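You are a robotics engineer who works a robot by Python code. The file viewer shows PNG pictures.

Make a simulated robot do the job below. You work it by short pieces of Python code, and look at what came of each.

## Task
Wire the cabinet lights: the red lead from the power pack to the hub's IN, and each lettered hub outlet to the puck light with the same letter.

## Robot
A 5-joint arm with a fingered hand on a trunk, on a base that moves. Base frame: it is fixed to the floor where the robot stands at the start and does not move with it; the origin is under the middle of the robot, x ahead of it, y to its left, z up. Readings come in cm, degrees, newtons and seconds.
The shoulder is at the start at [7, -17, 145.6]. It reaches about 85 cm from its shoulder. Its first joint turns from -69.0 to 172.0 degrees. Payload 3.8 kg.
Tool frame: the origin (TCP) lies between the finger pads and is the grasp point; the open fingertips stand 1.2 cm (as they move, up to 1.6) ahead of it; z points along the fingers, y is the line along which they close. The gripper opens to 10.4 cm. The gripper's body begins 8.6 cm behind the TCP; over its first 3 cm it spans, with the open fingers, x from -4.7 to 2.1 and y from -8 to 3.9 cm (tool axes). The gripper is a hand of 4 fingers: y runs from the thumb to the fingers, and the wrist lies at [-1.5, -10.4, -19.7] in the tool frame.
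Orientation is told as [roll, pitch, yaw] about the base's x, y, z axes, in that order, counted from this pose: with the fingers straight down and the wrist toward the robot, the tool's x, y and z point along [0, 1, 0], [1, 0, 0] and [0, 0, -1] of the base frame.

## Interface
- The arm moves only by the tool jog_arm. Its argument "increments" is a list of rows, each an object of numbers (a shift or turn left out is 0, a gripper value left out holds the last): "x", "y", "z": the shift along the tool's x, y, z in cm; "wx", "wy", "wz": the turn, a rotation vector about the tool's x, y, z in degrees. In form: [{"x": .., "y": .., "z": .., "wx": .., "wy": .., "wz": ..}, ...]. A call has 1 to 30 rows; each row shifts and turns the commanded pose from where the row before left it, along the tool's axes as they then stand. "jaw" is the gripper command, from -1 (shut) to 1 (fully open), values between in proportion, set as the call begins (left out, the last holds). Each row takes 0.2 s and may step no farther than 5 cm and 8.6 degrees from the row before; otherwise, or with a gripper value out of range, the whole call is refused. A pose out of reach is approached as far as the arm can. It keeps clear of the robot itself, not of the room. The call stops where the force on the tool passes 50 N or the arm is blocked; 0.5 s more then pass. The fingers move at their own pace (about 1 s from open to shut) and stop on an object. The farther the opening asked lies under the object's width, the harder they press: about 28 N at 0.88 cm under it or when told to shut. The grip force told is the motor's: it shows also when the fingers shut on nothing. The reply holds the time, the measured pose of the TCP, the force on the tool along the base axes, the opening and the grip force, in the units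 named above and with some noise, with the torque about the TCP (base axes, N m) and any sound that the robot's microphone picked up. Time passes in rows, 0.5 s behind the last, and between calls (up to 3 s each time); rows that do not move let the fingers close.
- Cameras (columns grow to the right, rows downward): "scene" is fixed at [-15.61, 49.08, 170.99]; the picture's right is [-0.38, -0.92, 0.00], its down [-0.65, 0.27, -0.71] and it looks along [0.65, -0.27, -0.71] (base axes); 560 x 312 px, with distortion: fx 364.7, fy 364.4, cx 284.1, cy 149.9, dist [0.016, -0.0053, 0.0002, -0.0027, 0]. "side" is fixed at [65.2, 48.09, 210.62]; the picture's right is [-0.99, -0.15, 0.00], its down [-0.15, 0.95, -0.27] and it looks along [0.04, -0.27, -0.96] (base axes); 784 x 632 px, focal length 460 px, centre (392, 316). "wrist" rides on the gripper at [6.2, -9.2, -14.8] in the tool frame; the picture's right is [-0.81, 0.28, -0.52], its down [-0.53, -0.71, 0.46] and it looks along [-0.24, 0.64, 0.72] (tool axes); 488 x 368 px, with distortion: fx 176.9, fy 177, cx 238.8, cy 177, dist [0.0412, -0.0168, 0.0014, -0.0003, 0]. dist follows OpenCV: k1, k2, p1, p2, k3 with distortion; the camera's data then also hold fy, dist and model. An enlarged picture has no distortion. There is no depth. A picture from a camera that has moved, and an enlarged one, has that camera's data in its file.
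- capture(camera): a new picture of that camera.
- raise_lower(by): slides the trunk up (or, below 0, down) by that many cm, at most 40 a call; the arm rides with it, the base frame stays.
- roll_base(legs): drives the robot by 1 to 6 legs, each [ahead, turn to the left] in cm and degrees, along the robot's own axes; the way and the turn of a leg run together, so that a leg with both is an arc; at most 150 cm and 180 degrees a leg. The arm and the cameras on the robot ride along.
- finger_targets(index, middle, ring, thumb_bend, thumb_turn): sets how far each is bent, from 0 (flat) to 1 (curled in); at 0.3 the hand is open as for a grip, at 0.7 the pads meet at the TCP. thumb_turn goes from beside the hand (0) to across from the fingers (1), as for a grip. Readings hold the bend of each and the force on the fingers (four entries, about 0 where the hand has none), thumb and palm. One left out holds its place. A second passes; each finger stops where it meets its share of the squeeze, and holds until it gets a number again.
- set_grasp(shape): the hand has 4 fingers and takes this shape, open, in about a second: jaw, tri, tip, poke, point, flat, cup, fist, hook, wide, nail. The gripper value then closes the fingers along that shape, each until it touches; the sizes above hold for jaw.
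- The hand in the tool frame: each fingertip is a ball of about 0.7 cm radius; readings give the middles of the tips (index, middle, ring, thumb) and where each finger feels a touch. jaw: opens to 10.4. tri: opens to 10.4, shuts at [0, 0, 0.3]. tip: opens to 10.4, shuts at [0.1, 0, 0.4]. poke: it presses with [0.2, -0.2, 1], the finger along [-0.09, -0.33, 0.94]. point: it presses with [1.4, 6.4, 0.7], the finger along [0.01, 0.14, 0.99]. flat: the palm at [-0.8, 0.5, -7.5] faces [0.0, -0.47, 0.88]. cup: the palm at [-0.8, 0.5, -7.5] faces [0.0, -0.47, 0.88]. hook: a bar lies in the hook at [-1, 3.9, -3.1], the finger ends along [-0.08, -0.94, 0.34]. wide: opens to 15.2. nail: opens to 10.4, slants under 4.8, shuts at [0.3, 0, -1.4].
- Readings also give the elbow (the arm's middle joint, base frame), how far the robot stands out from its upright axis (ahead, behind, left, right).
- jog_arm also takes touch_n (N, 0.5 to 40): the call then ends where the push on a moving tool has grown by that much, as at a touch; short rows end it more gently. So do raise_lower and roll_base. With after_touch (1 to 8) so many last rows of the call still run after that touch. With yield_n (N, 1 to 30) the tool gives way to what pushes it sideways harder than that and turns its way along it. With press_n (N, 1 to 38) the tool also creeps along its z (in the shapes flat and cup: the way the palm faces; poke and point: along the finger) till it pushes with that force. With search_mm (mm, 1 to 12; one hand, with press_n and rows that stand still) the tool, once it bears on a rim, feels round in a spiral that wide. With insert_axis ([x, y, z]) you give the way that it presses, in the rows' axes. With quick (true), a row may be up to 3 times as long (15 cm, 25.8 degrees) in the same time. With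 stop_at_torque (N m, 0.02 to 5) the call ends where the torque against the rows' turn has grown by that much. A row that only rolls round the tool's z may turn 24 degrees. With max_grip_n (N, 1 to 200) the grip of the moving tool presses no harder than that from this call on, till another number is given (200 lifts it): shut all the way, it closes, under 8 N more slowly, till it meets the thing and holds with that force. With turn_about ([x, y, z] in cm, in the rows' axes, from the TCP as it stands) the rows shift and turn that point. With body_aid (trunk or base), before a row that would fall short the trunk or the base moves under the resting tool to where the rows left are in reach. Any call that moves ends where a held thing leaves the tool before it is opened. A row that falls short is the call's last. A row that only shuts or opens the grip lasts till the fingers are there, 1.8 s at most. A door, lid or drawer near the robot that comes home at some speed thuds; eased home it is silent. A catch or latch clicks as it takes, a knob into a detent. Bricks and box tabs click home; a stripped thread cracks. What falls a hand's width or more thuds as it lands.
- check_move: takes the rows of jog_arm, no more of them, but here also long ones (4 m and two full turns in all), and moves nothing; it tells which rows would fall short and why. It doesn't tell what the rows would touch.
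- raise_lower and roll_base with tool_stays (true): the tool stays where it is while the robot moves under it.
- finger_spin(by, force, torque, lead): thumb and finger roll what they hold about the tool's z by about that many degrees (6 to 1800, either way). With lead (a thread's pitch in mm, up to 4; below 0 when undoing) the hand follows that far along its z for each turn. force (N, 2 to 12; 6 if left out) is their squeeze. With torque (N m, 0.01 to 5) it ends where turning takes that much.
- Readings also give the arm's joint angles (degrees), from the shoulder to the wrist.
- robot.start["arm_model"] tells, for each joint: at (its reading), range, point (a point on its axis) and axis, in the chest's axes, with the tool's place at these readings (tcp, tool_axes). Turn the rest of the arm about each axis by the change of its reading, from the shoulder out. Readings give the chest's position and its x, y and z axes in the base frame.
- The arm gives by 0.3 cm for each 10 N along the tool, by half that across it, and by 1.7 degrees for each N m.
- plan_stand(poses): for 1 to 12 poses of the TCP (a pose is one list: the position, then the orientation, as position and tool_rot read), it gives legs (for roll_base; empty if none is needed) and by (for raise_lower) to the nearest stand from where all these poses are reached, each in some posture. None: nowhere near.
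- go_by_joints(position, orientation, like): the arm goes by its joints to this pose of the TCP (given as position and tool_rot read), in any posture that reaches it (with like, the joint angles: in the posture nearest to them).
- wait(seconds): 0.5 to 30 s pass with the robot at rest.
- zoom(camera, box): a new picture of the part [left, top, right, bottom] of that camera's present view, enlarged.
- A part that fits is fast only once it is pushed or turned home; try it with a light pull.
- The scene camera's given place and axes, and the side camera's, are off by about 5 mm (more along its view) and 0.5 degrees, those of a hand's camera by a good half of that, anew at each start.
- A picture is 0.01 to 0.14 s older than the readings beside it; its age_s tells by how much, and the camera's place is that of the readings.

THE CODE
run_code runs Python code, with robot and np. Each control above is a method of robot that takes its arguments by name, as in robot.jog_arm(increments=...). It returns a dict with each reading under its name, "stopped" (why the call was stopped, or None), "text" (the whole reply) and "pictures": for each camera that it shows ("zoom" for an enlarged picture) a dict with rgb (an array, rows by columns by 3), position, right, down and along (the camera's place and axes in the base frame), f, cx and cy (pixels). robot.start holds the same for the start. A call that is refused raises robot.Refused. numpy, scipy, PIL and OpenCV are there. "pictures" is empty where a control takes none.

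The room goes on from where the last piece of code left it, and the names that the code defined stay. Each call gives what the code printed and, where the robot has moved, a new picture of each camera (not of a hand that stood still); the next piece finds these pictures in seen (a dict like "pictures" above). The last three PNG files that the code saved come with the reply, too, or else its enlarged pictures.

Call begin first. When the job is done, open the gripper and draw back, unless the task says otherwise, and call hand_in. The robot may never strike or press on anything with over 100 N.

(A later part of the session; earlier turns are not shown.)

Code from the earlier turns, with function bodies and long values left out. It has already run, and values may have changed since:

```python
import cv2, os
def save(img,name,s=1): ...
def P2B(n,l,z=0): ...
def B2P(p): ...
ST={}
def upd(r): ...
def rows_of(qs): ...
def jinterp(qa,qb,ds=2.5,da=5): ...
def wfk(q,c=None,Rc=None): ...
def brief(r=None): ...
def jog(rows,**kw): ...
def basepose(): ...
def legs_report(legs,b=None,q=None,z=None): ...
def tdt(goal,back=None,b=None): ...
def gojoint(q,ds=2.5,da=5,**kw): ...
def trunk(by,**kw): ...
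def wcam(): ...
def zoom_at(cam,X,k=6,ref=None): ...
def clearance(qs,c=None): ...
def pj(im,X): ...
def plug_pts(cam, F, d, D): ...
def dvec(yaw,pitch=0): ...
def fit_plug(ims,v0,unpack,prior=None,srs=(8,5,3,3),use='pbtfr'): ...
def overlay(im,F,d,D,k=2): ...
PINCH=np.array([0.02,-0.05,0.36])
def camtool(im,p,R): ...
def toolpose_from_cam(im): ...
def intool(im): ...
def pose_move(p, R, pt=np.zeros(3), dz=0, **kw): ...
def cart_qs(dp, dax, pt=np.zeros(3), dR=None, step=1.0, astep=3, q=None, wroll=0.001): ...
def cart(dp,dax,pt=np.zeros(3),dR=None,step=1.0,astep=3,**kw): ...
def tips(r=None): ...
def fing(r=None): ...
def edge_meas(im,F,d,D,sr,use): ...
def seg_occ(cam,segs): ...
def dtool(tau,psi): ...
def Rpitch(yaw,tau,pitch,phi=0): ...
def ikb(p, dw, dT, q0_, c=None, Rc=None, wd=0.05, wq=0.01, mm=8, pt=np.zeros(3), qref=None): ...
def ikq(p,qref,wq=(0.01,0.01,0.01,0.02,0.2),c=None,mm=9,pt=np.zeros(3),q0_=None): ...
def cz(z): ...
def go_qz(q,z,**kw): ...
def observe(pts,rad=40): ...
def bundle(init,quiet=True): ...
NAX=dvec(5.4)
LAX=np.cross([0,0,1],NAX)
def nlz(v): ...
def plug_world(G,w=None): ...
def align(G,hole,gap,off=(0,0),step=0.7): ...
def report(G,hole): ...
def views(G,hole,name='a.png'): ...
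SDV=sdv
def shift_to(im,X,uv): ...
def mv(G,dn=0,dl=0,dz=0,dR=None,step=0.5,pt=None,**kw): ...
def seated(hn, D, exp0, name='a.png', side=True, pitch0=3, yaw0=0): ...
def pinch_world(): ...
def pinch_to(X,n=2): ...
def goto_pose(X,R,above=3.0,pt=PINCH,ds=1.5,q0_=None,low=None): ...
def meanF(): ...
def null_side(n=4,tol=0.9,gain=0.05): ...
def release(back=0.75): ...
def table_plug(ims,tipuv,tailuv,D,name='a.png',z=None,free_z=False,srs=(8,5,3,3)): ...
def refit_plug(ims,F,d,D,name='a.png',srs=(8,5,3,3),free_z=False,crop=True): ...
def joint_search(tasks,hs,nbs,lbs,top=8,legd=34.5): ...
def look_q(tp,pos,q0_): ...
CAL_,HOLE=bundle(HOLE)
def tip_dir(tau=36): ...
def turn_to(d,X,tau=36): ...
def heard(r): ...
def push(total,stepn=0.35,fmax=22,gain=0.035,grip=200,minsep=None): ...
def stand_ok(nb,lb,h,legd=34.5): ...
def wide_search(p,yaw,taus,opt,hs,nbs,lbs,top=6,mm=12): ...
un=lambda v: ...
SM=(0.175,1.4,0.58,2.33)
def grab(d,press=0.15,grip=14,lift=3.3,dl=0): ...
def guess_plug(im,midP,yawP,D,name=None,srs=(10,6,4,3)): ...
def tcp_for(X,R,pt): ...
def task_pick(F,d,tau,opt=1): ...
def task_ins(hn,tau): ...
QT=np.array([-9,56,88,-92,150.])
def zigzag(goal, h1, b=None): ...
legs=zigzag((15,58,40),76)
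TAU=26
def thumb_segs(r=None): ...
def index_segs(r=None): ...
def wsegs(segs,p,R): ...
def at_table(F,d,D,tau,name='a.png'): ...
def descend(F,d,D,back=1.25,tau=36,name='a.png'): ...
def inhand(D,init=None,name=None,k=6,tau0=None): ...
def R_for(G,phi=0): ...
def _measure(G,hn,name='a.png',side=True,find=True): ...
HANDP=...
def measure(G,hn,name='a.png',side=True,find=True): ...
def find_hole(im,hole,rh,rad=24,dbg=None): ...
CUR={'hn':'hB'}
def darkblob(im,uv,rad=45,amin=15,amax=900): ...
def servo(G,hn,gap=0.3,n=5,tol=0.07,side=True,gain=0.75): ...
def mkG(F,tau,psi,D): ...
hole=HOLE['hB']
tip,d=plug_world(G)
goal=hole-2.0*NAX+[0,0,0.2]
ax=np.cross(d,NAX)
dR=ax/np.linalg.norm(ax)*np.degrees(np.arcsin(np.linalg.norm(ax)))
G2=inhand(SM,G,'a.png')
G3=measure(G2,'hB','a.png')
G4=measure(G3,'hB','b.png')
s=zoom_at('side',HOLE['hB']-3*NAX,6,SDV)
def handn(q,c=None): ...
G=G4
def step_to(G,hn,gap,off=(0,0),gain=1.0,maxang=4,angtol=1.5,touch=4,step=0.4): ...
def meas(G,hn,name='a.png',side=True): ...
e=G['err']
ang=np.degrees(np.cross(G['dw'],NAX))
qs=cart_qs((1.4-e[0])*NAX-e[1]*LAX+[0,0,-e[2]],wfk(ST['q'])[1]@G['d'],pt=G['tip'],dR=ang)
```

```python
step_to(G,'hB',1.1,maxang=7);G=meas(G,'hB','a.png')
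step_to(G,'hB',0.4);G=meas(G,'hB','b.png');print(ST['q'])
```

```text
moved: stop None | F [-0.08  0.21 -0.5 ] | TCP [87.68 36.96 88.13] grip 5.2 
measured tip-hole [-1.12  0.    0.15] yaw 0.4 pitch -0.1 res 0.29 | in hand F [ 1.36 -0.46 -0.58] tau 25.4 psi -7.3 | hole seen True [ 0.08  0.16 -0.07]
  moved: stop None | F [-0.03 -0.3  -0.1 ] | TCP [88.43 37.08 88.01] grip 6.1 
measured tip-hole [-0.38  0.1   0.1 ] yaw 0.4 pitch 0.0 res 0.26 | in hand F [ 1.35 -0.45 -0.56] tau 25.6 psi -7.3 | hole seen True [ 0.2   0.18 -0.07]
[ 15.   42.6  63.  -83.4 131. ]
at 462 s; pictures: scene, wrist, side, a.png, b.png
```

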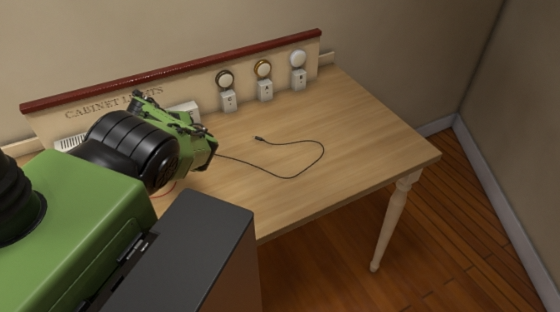

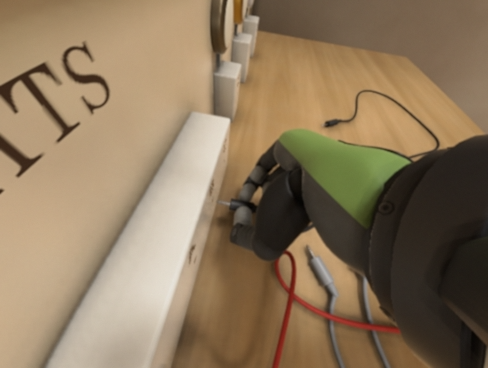

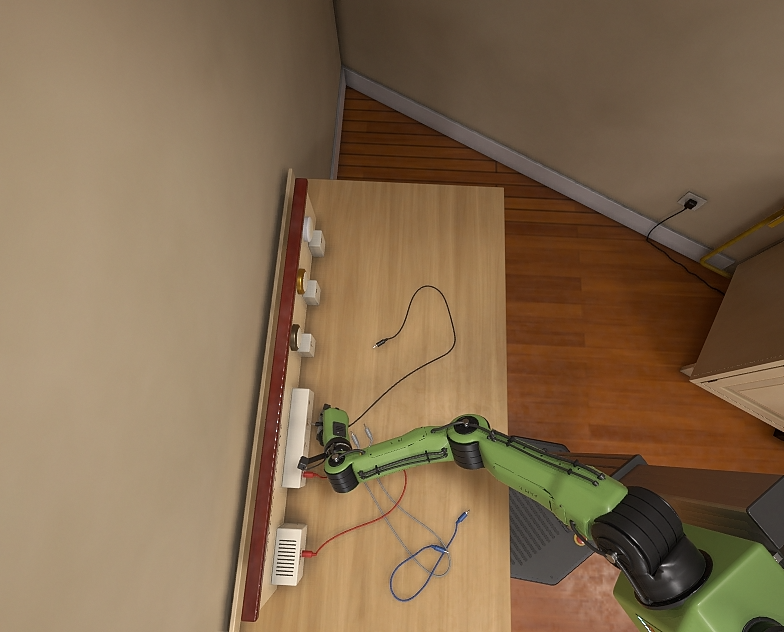

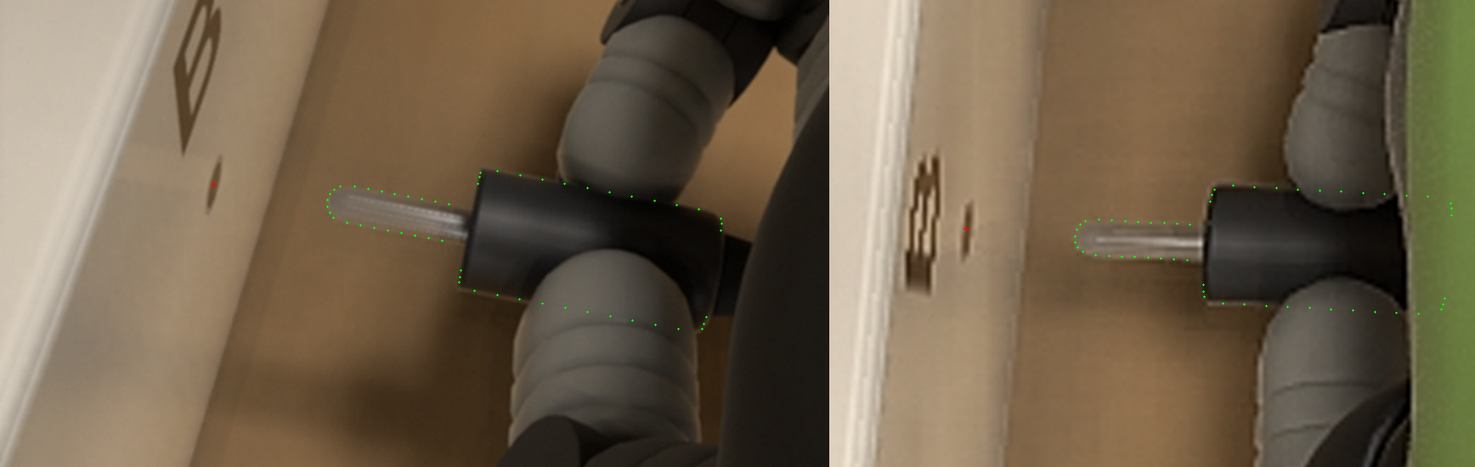

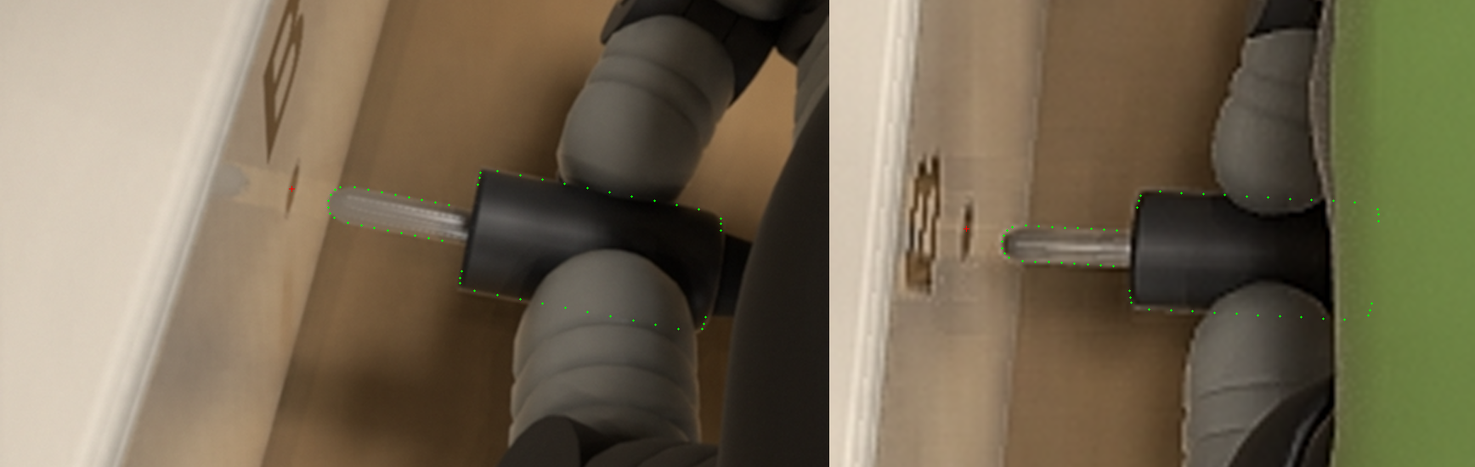

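```python
step_to(G,'hB',0.2,step=0.2);G=meas(G,'hB','a.png')
```

```text
moved: stop None | F [-0.12 -0.19 -0.6 ] | TCP [88.54 37.01 88.  ] grip 5.4 
measured tip-hole [-0.23  0.03  0.03] yaw 0.5 pitch -0.5 res 0.25 | in hand F [ 1.36 -0.47 -0.58] tau 25.7 psi -7.3 | hole seen True [ 0.17  0.2  -0.08]
at 463 s; pictures: scene, wrist, side, a.png
```

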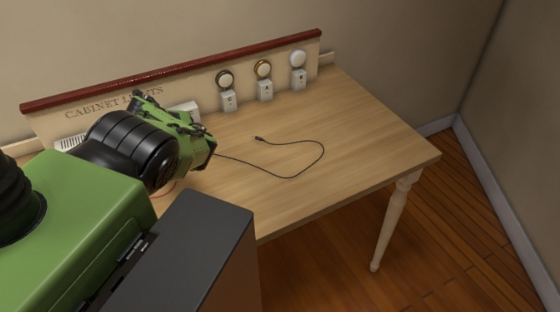

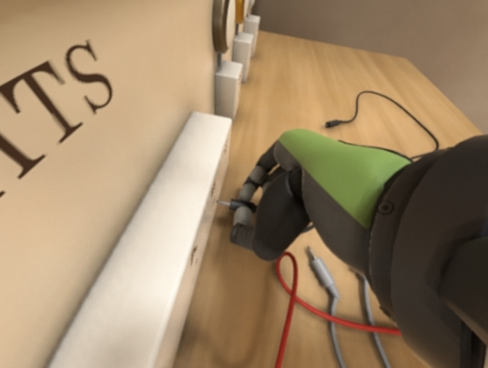

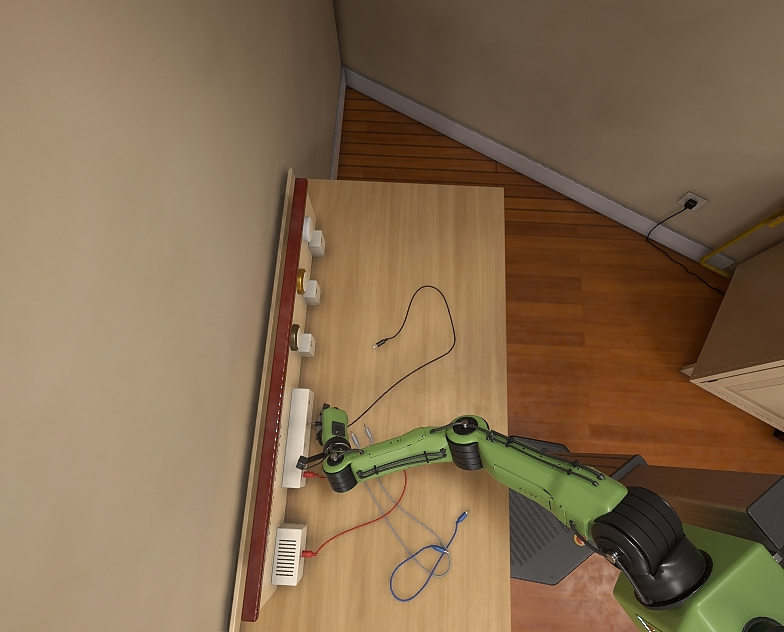

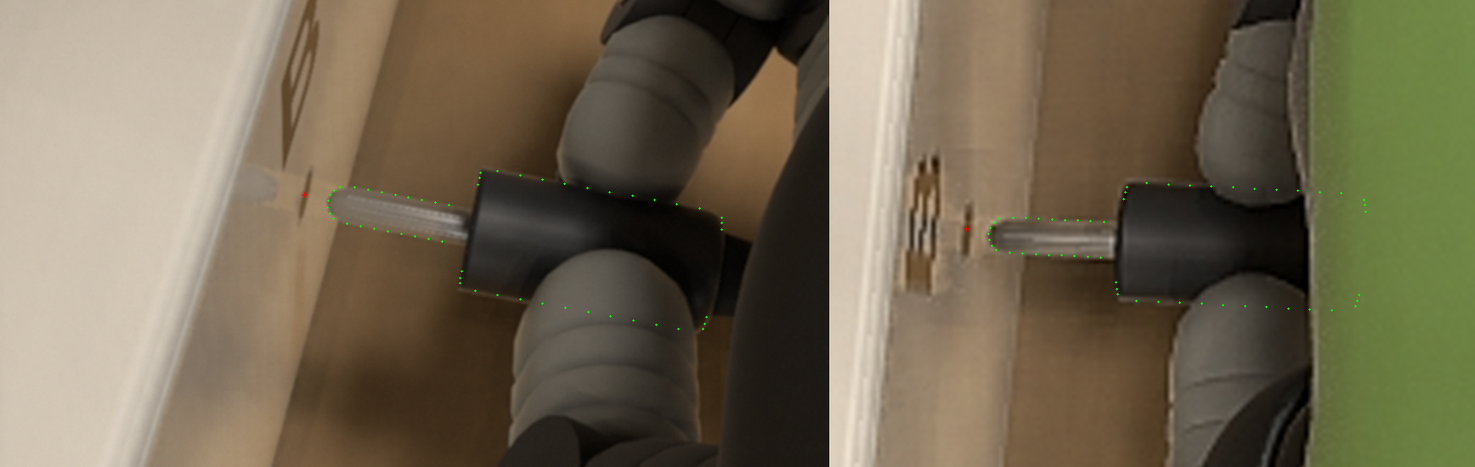

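```python
mv(G,0.85,-0.03,-0.02,step=0.15,touch_n=3)
G5=measure(dict(G),'hB','a.png',find=False)
print(ST['r']['text'][:200])
```

```text
moved: stop stopped in row 6: the force on the tool changed by as much as was asked; the commanded pose now lies on the row's line, as far along as the tool got | F [-0.36 -0.57  0.  ] | TCP [89.32 37.03 87.86] grip 7.6 
measured tip-hole [ 0.59 -0.   -0.1 ] yaw 0.7 pitch 0.1 res 0.26 | in hand F [ 1.31 -0.43 -0.56] tau 24.9 psi -7.5 | hole seen False [0. 0. 0.]
t: 464.8
position: [85.44, 45.27, 87.86]
tool_rot: [24.6, 4.0, -91.5]
ft_force: [-0.3, -0.6, 0.0]
torque: [-0.03, -0.02, 0.04]
opening: 0.55
finger_force: 7.6
shape: nail
bend: [0.75, 1.0, 1.0, 0.5, 1
at 465 s; pictures: scene, wrist, side, a.png
```

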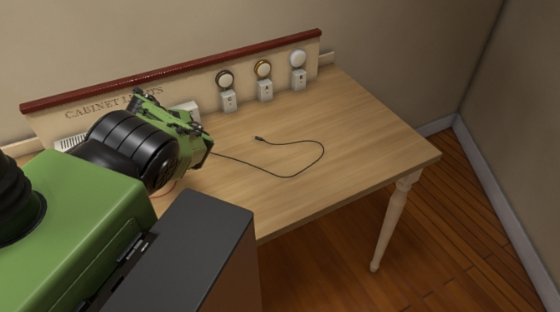

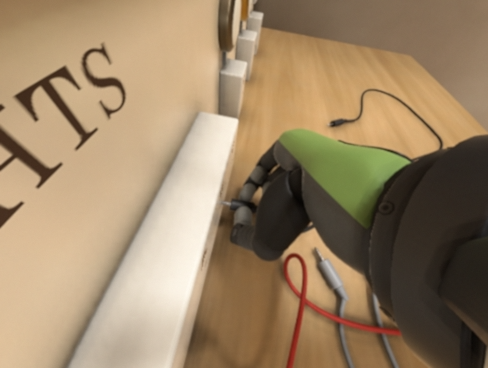

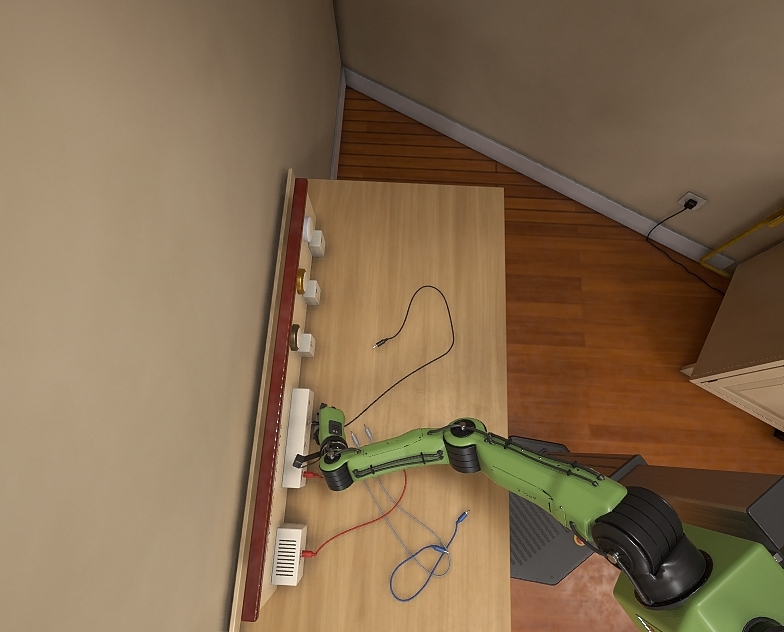

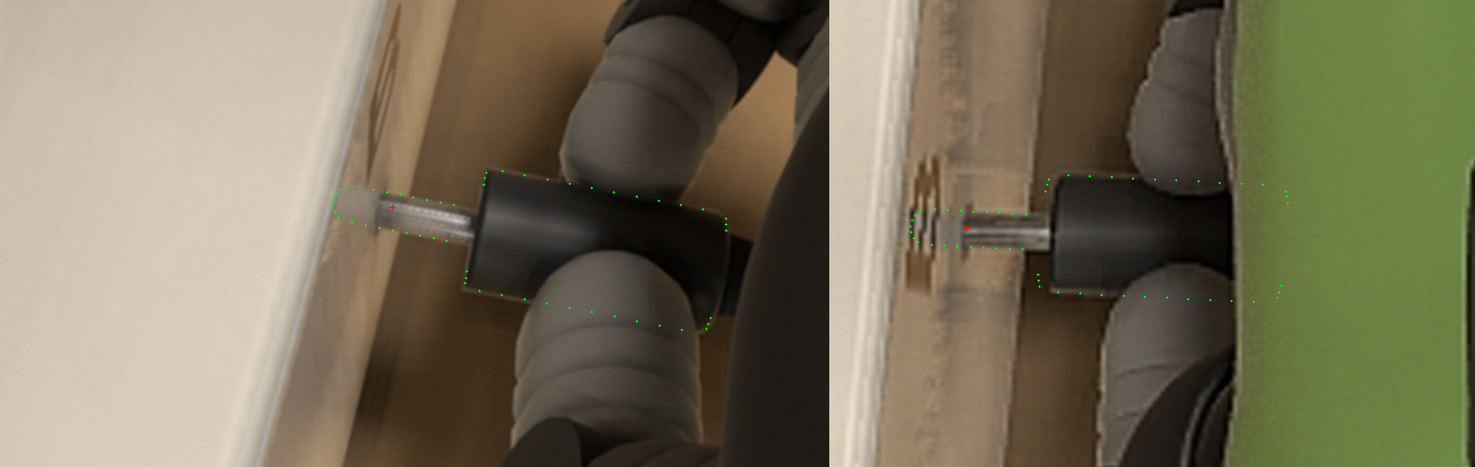

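```python
r=jog([{}]*4,jaw=-1,max_grip_n=200);brief();print(r['finger forces'],r['fingertips'])
sn=push(1.5,stepn=0.3,fmax=18)
print(sn)
seated('hB',SM,0.1 if sn else 0.5)
```

```text
stop: None | P [89.46 35.94 87.73] | q [ 17.7  42.4  58.8 -81.5 129.3] | F [-2.7, 0.9, -0.8] T [0.0, -0.04, -0.04] | open 0.47 grip 15.5 | base [ 15.94  60.81 133.99] 37.9
[12.1, 0.0, 0.1, 0.0, 11.6, 0.0] [[0.65, 0.8, -1.36], [-0.81, -0.19, -5.9], [-2.49, -0.33, -6.67], [0.08, -1.21, -1.54]]
  0.30 F [-1.36  2.64  0.2 ] TCP [89.56 37.14 87.79] grip 27.9 sep 2.04 [] 
  0.60 F [-5.77  1.65  0.7 ] TCP [89.6  36.91 87.71] grip 27.9 sep 2.00 [] 
  0.90 F [-9.05  2.06  0.9 ] TCP [89.77 36.92 87.78] grip 27.9 sep 1.99 [] 
  1.20 F [-10.79  -0.49  -0.3 ] TCP [90.02 37.01 87.82] grip 28.0 sep 1.99 [] 
  1.50 F [-10.24  -1.04   0.3 ] TCP [90.4  37.25 87.83] grip 27.8 sep 1.94 ['heard: snap'] 
True
exposed 1.93 yaw 0.0 pitch -0.0 off [ 0. -0.] res 0.00
at 471 s; pictures: scene, wrist, side, a.png
```

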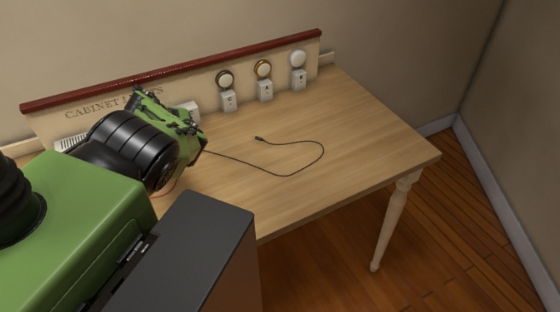

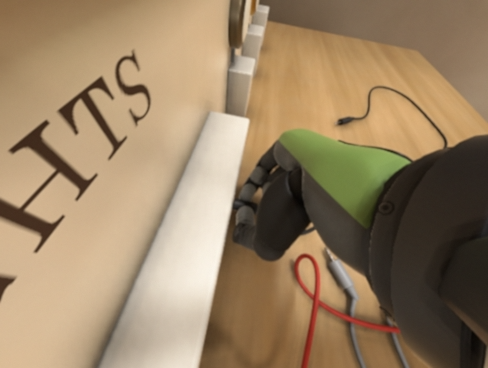

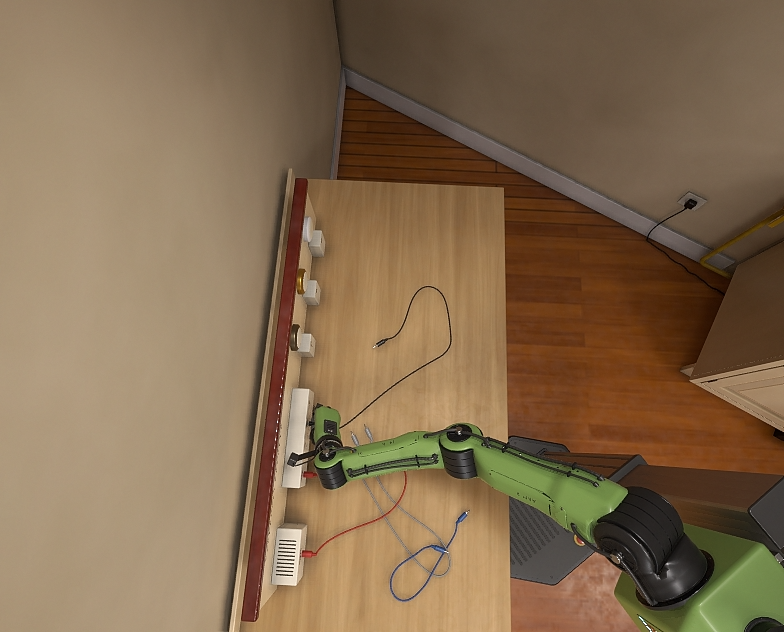

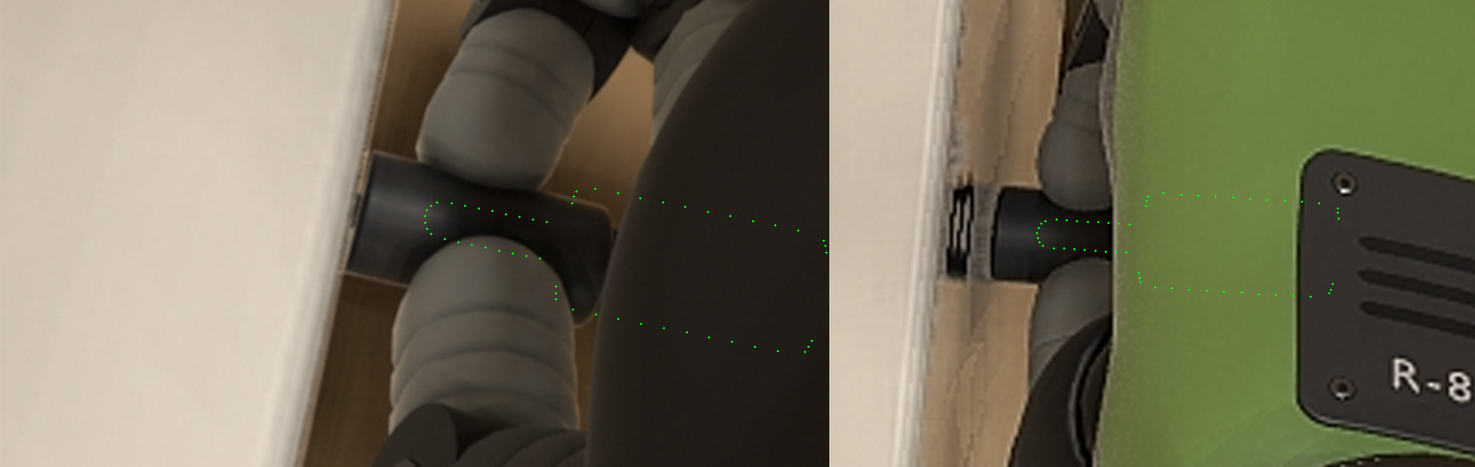

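```python
sn=push(0.2,stepn=0.2,fmax=18)
w=wcam();a=zoom_at('wrist',HOLE['hB']-0.8*NAX,6,w);s=zoom_at('side',HOLE['hB']-1*NAX,6,SDV)
save(np.concatenate([cv2.resize(a['rgb'][86:286,144:344],None,fx=3,fy=3,interpolation=cv2.INTER_CUBIC),cv2.resize(s['rgb'][256:376,332:452],None,fx=5,fy=5,interpolation=cv2.INTER_CUBIC)],1),'a.png')
```

```text
0.20 F [-11.46  -0.12   1.2 ] TCP [90.42 37.25 87.84] grip 28.1 sep 1.94 []
at 472 s; pictures: scene, wrist, side, a.png
```

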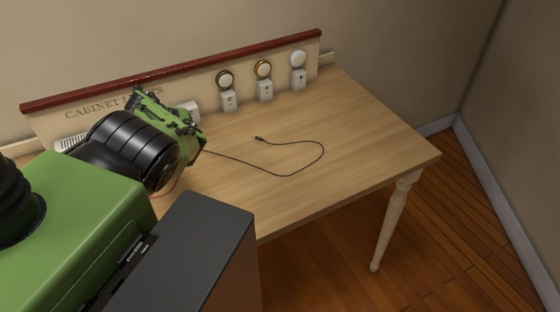

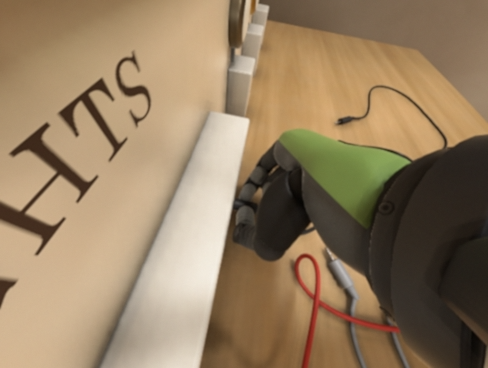

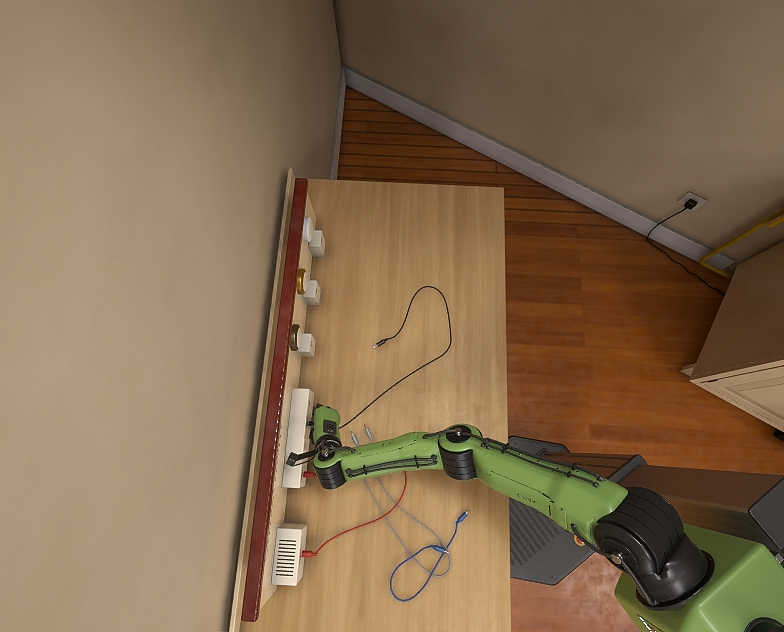

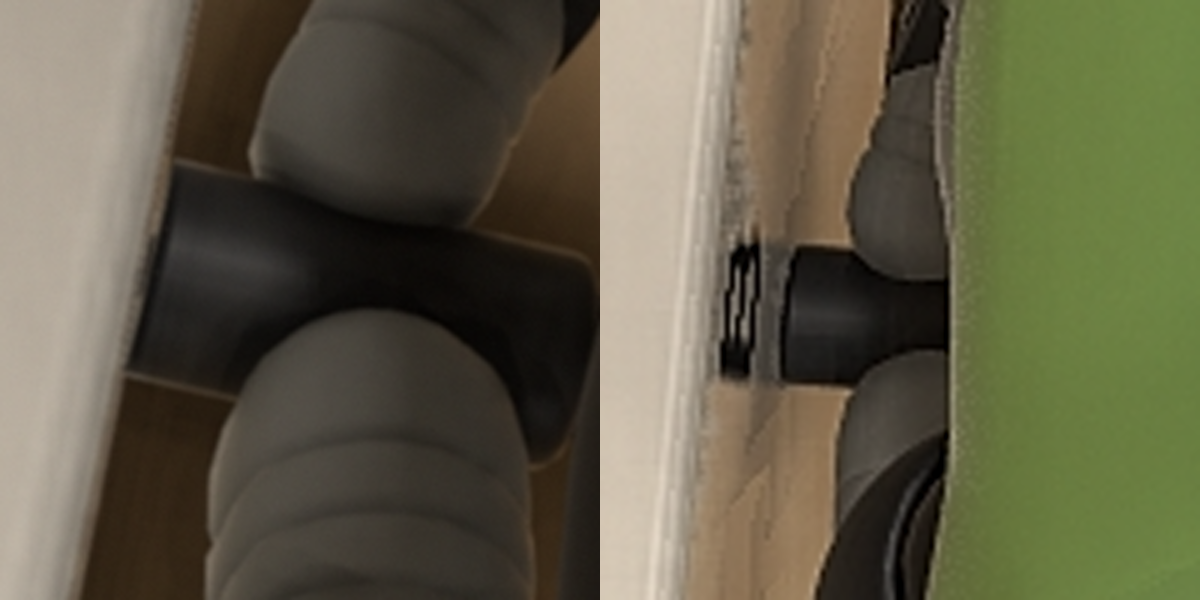

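```python
def look(hn,name='a.png',back=0.8):
    w=wcam();a=zoom_at('wrist',HOLE[hn]-back*NAX,6,w);s=zoom_at('side',HOLE[hn]-1*NAX,6,SDV)
    h,w_=a['rgb'].shape[:2]
    o=np.concatenate([cv2.resize(a['rgb'][h//2-100:h//2+100,w_//2-100:w_//2+100],None,fx=3,fy=3,interpolation=cv2.INTER_CUBIC),cv2.resize(s['rgb'][256:376,332:452],None,fx=5,fy=5,interpolation=cv2.INTER_CUBIC)],1)
    if name: save(o,name)
    return o
sn=push(0.2,stepn=0.2,fmax=18)
look('hB','a.png')
release(0.5)
look('hB','b.png')
```

```text
0.20 F [-16.2    1.83   0.7 ] TCP [90.5  37.13 87.76] grip 28.2 sep 1.94 [] 
  moved: stop None | F [-6.42  0.1   1.4 ] | TCP [90.45 37.13 87.75] grip 28.3 
stop: None | P [90.91 36.21 87.71] | q [ 20.8  42.   54.4 -78.6 128.1] | F [0.3, -0.5, 0.0] T [0.03, -0.05, 0.0] | open 2.63 grip 0.0 | base [ 15.87  60.6  134.1 ] 37.9
stop: None | P [85.67 36.11 92.77] | q [  7.1  46.5  80.5 -96.7 133.7] | F [-0.3, -0.3, -1.0] T [0.0, 0.0, 0.0] | open 2.62 grip 0.2 | base [ 15.9   60.62 134.1 ] 37.9
at 479 s; pictures: scene, wrist, side, a.png, b.png
```

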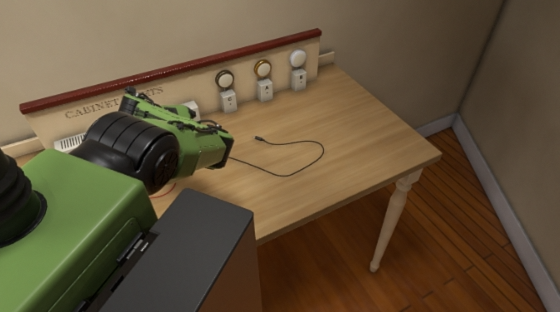

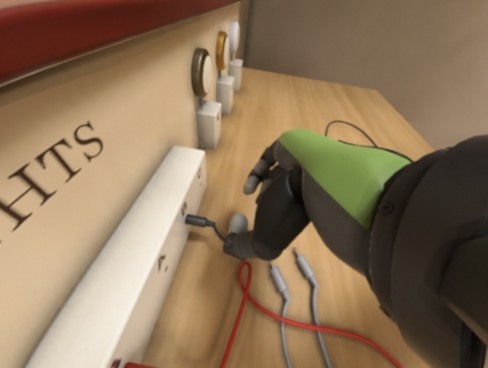

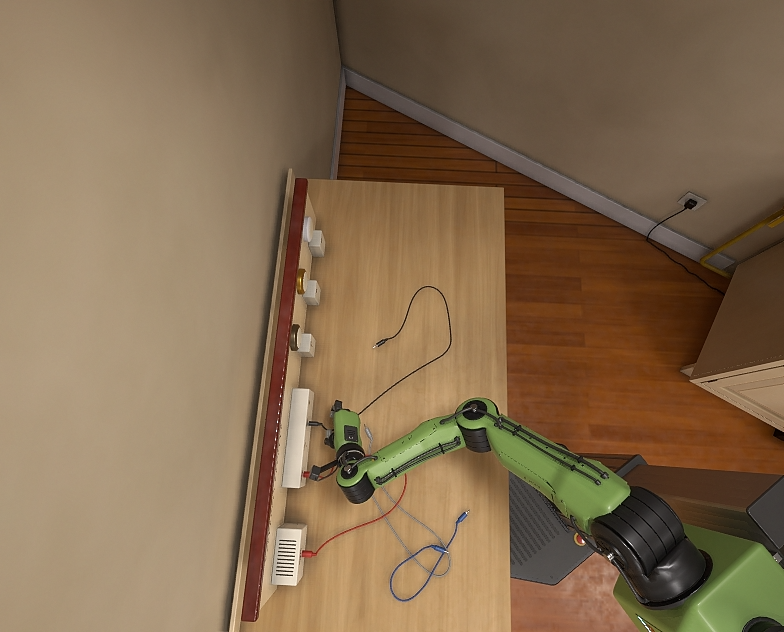

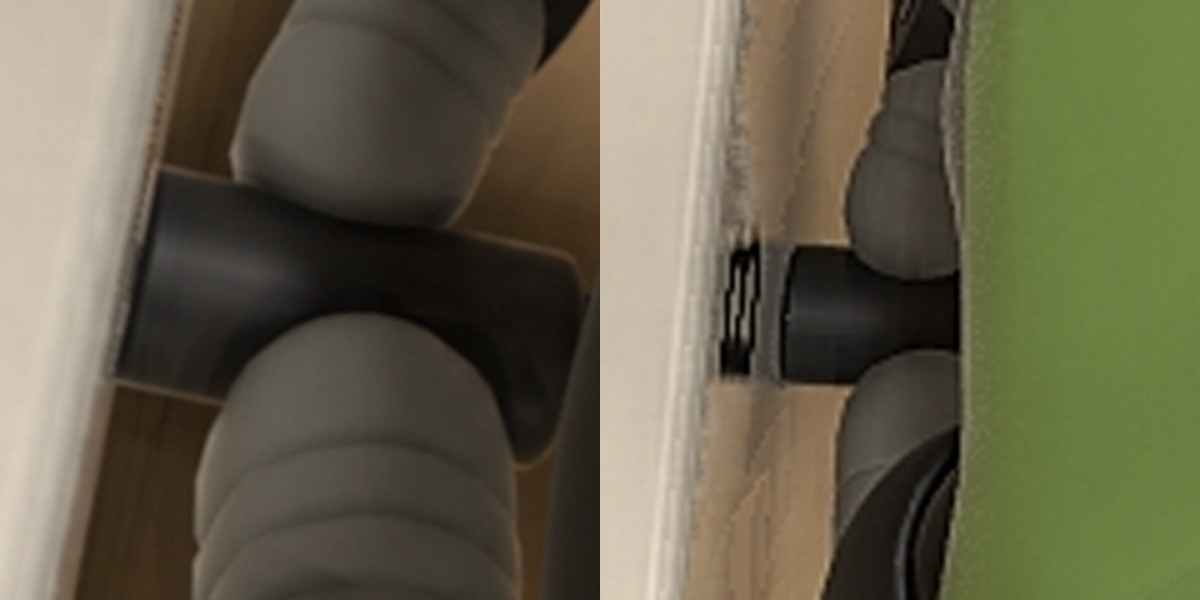

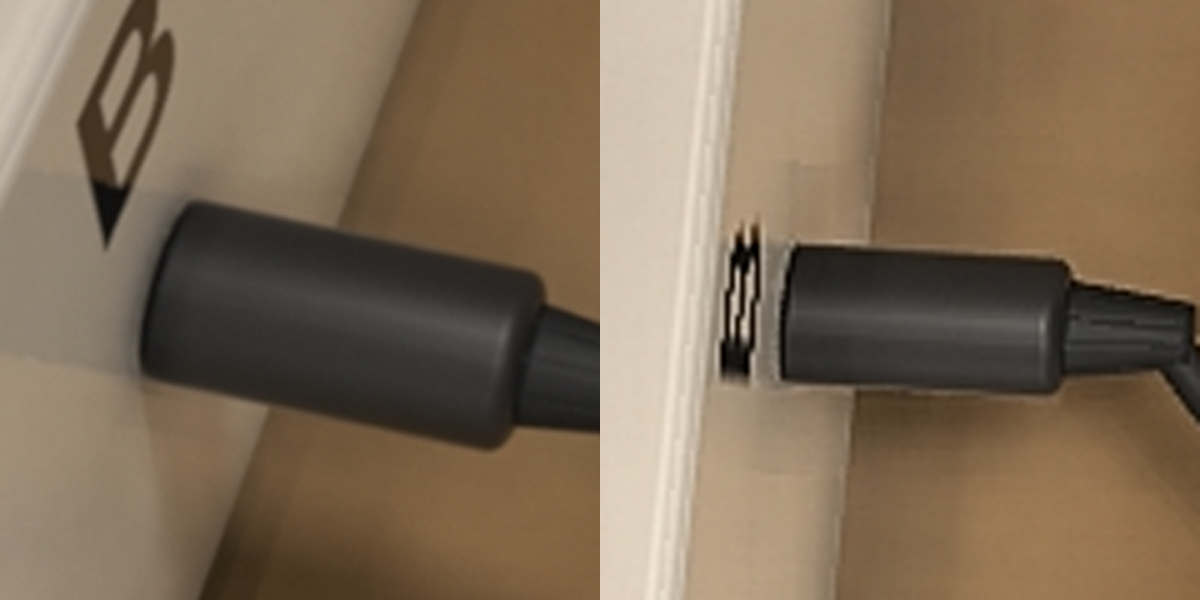

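```python
r=trunk(12);brief()
s=zoom_at('side',P2B(74,13,85.6),6,SDV)
Fk1,dk1=guess_plug(s,(74,13),30,SM,'a.png')[:2]
print(B2P(Fk1),dk1)
```

```text
stop: None | P [ 85.61  36.1  104.58] | q [  7.   46.5  80.5 -96.7 133.7] | F [-0.9, 0.0, -0.9] T [0.02, 0.0, 0.01] | open 2.62 grip 0.0 | base [ 15.94  60.57 145.93] 37.9
plug mid [72.02 20.85 85.61] P [73.8  13.2  85.61] yaw base 39.9 P 33.9 pitch -0.0 res 0.82
[74.77 13.85 85.61] [ 0.77  0.64 -0.  ]
at 481 s; pictures: scene, wrist, side, a.png
```

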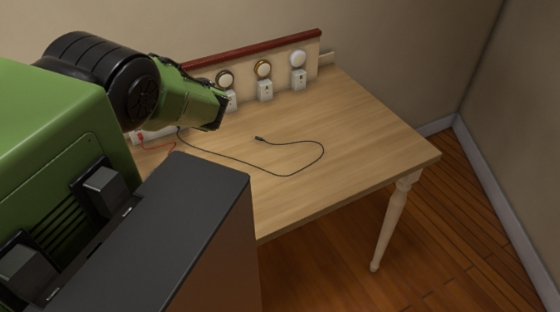

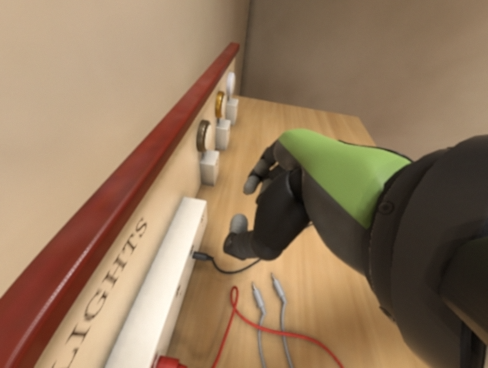

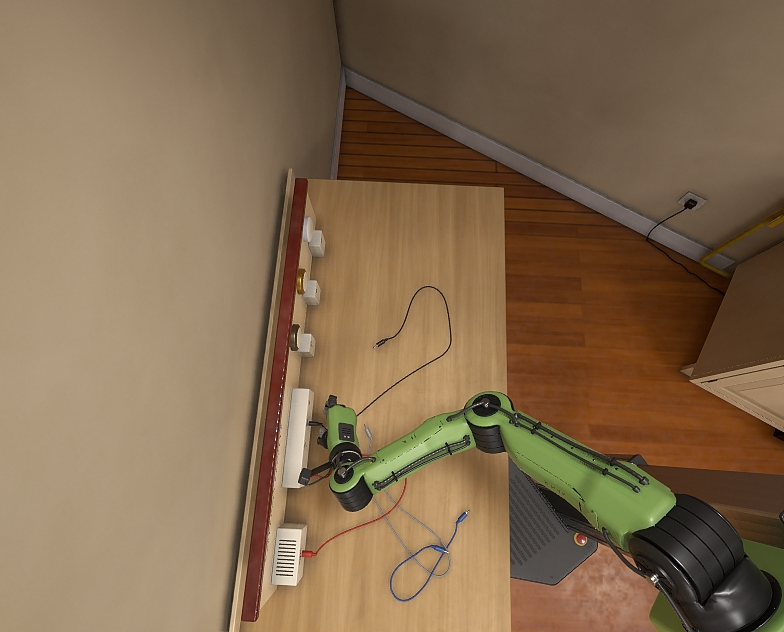

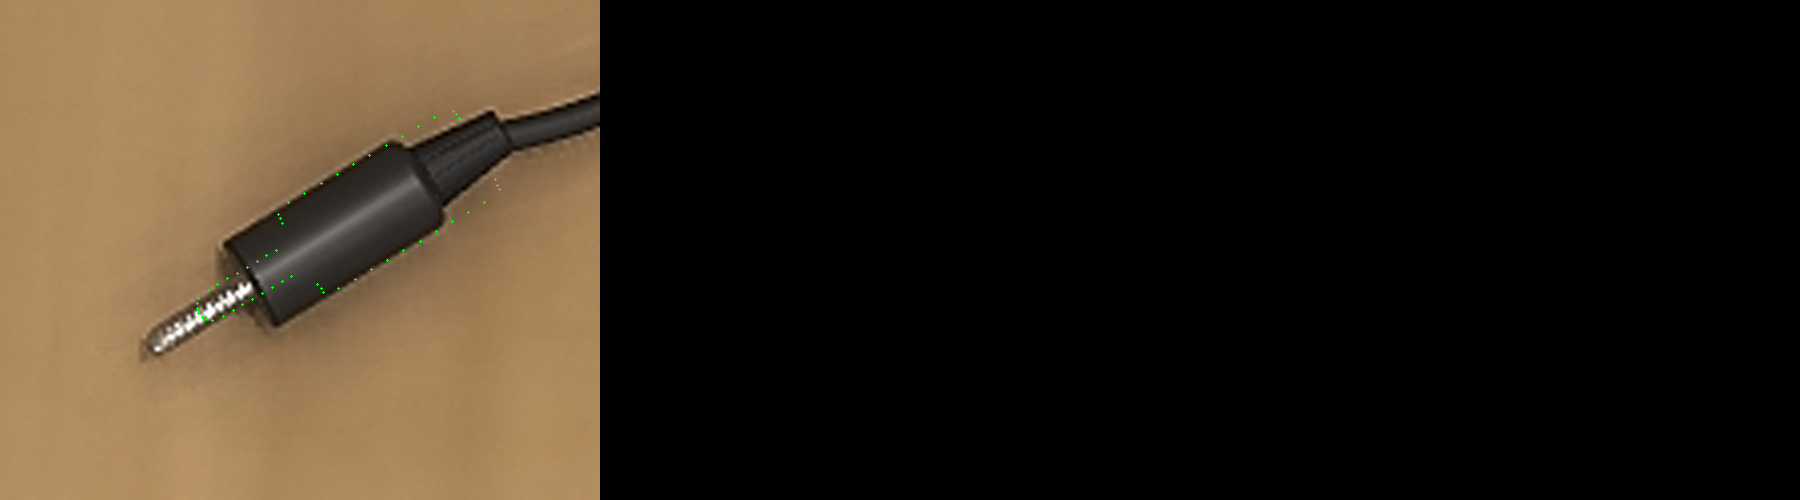

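```python
Fk1,dk1=refit_plug([s],Fk1+0.8*dk1,dk1,SM,'a.png',(8,5,3,3))
print(B2P(Fk1))
import time;t0=time.time()
print('pick only');o1=joint_search([task_pick(Fk1,dk1,TAU)],range(10,100,10),range(-4,30,4),range(4,70,4),top=8)
print('ins only');o2=joint_search([task_ins('B',TAU)],range(20,70,10),range(4,30,4),range(0,40,4),top=6)
print('both');o3=joint_search([task_pick(Fk1,dk1,TAU),task_ins('B',TAU)],range(0,100,10),range(0,30,4),range(0,50,4),top=6)
print(time.time()-t0)
```

```text
plug mid [72.57 21.3  85.61] P [74.39 13.6  85.61] yaw base 40.9 P 34.9 pitch -0.0 res 0.26
[75.35 14.27 85.61]
pick only
0.72 (30, 16, 44) [(np.float64(136.8), [-25.0, 50.0, 88.0, -46.0, 123.0])]
0.73 (30, 16, 48) [(np.float64(139.2), [-25.0, 50.0, 78.0, -37.0, 123.0])]
0.73 (40, 12, 44) [(np.float64(139.3), [-30.0, 53.0, 75.0, -37.0, 135.0])]
0.75 (50, 8, 40) [(np.float64(141.5), [-29.0, 51.0, 63.0, -33.0, 141.0])]
0.76 (10, 28, 48) [(np.float64(132.8), [-25.0, 44.0, 108.0, -53.0, 104.0])]
0.76 (30, 4, 40) [(np.float64(140.0), [9.0, 37.0, 54.0, -37.0, 97.0])]
0.76 (40, 8, 40) [(np.float64(141.5), [-14.0, 45.0, 64.0, -37.0, 121.0])]
0.78 (20, 20, 48) [(np.float64(137.9), [-19.0, 44.0, 87.0, -43.0, 108.0])]
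ins only
1.05 (20, 28, 32) [(np.float64(137.2), [9.0, 43.0, 59.0, -59.0, 116.0])]
1.05 (30, 28, 16) [(np.float64(133.9), [-2.0, 44.0, 86.0, -85.0, 131.0])]
1.06 (20, 28, 28) [(np.float64(134.1), [7.0, 43.0, 72.0, -70.0, 117.0])]
1.13 (30, 28, 20) [(np.float64(137.8), [-3.0, 44.0, 76.0, -74.0, 132.0])]
1.15 (30, 24, 20) [(np.float64(135.5), [5.0, 44.0, 70.0, -73.0, 126.0])]
1.16 (30, 24, 24) [(np.float64(138.6), [6.0, 44.0, 58.0, -63.0, 125.0])]
both
2.14 (20, 28, 36) [(np.float64(122.1), [-30.0, 52.0, 136.0, -84.0, 120.0]), (np.float64(139.2), [14.0, 43.0, 44.0, -48.0, 112.0])]
10.811262607574463
at 481 s; pictures: a.png
```

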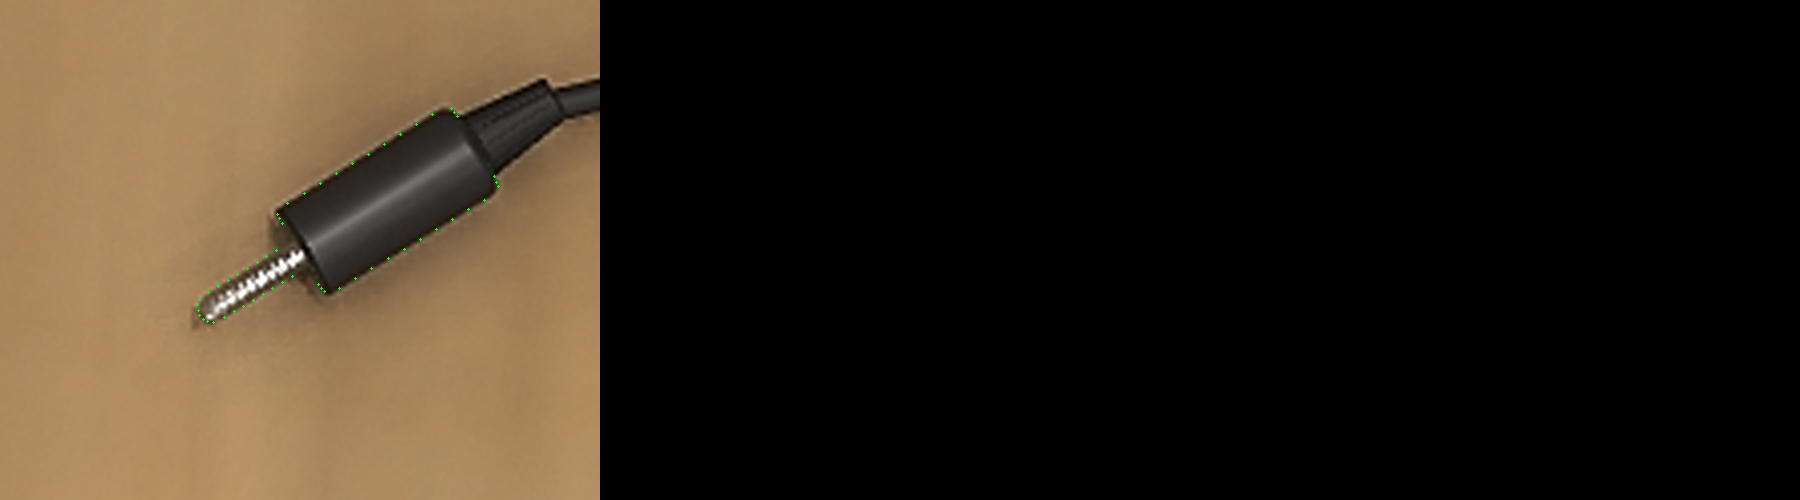

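```python
def stands(task,hs,nbs,lbs,maxs=1.6):
    import io,contextlib
    with contextlib.redirect_stdout(io.StringIO()): o=joint_search([task],hs,nbs,lbs)
    return [k for k in o if k[0]<maxs and stand_ok(k[2],k[3],k[1])]
def pair_search(A,B,top=10,wt=0.02):
    out=[]
    for a in A:
        for b in B:
            pa=np.array([a[2],a[3],a[1]],float);pb=np.array([b[2],b[3],b[1]],float)
            if np.linalg.norm(pa[:2]-pb[:2])<1: legs=[[0,pb[2]-pa[2]]]
            else: legs=tdt(pb,b=pa)
            hs_=np.cumsum([0]+[l[1] for l in legs]);sw=hs_.max()-hs_.min()
            out.append((a[0]+1.5*b[0]+wt*sw,a[1:4],b[1:4],np.round(legs).tolist(),a[4],b[4]))
    out.sort(key=lambda k:k[0])
    for k in out[:top]: print(round(k[0],2),*k[1:])
    return out
t0=time.time()
A=stands(task_pick(Fk1,dk1,TAU),range(-10,120,10),range(-4,30,4),range(0,70,4),1.5)
B=stands(task_ins('B',TAU),range(-10,120,10),range(0,30,4),range(-20,70,4),2.0)
print(len(A),len(B),time.time()-t0)
o=pair_search(A,B)
```

```text
176 47 13.085731983184814
2.93 (40, 0, 24) (20, 28, 32) [[0.0, -24.0], [29.0, 0.0], [0.0, 4.0]] [(np.float64(129.6), [9.0, 40.0, 77.0, -67.0, 105.0])] [(np.float64(137.2), [9.0, 43.0, 59.0, -59.0, 116.0])]
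2.93 (40, 4, 24) (20, 28, 32) [[0.0, -22.0], [25.0, 0.0], [0.0, 2.0]] [(np.float64(129.7), [1.0, 41.0, 88.0, -71.0, 110.0])] [(np.float64(137.2), [9.0, 43.0, 59.0, -59.0, 116.0])]
3.0 (40, 8, 24) (20, 28, 32) [[0.0, -18.0], [22.0, 0.0], [0.0, -2.0]] [(np.float64(129.1), [-7.0, 43.0, 98.0, -76.0, 115.0])] [(np.float64(137.2), [9.0, 43.0, 59.0, -59.0, 116.0])]
3.07 (40, 0, 24) (20, 28, 36) [[0.0, -17.0], [30.0, 0.0], [0.0, -3.0]] [(np.float64(129.6), [9.0, 40.0, 77.0, -67.0, 105.0])] [(np.float64(139.2), [14.0, 43.0, 44.0, -48.0, 112.0])]
3.08 (30, 0, 32) (20, 28, 32) [[0.0, -30.0], [28.0, 0.0], [0.0, 20.0]] [(np.float64(129.9), [15.0, 36.0, 71.0, -60.0, 93.0])] [(np.float64(137.2), [9.0, 43.0, 59.0, -59.0, 116.0])]
3.1 (40, 0, 24) (20, 28, 28) [[0.0, -32.0], [28.0, 0.0], [0.0, 12.0]] [(np.float64(129.6), [9.0, 40.0, 77.0, -67.0, 105.0])] [(np.float64(134.1), [7.0, 43.0, 72.0, -70.0, 117.0])]
3.11 (40, 0, 28) (20, 28, 32) [[0.0, -32.0], [28.0, 0.0], [0.0, 12.0]] [(np.float64(134.3), [7.0, 40.0, 67.0, -55.0, 106.0])] [(np.float64(137.2), [9.0, 43.0, 59.0, -59.0, 116.0])]
3.12 (40, 12, 24) (20, 28, 32) [[0.0, -13.0], [18.0, 0.0], [0.0, -7.0]] [(np.float64(128.0), [-14.0, 45.0, 108.0, -81.0, 120.0])] [(np.float64(137.2), [9.0, 43.0, 59.0, -59.0, 116.0])]
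3.12 (40, 4, 28) (20, 28, 32) [[0.0, -31.0], [24.0, 0.0], [0.0, 11.0]] [(np.float64(134.1), [-2.0, 42.0, 79.0, -60.0, 112.0])] [(np.float64(137.2), [9.0, 43.0, 59.0, -59.0, 116.0])]
3.13 (40, 4, 24) (20, 28, 36) [[0.0, -13.0], [27.0, 0.0], [0.0, -7.0]] [(np.float64(129.7), [1.0, 41.0, 88.0, -71.0, 110.0])] [(np.float64(139.2), [14.0, 43.0, 44.0, -48.0, 112.0])]
at 481 s; pictures: none, as the robot has not moved
```

```python
trunk(148-ST['c'][2])
cart(-8*NAX+[0,0,4],NAX,pt=PINCH,step=2)
qs=jinterp(ST['q'],QT);print(clearance(qs));assert clearance(qs)[0]<92 and clearance(qs)[1]>95
gojoint(QT);brief()
legs=tdt((6,24,40));print(legs);m=legs_report(legs);assert m[0]<88 and m[1]<35 and m[2]>34.5
r=upd(robot.roll_base(legs=legs));brief();print(basepose())
```

```text
Traceback (most recent call last):
  File "code116", line 2, in <module>
    cart(-8*NAX+[0,0,4],NAX,pt=PINCH,step=2)
    ~~~~^^^^^^^^^^^^^^^^^^^^^^^^^^^^^^^^^^^^
  File "code25", line 16, in cart
    return jog(rows_of(cart_qs(dp,dax,pt,dR,step,astep)),**kw)
                       ~~~~~~~^^^^^^^^^^^^^^^^^^^^^^^^^
  File "code25", line 12, in cart_qs
    if e>0.05 or margin(qk)<1: raise RuntimeError(f'no ik at step {k}/{n}: err {e:.2f} q {qk}')
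                               ^^^^^^^^^^^^^^^^^^^^^^^^^^^^^^^^^^^^^^^^^^^^^^^^^^^^^^^^^^^^^^^^
RuntimeError: no ik at step 5/5: err 0.00 q [  -6.6    51.2   103.31 -114.21  140.06]
at 482 s; pictures: scene, wrist, side
```

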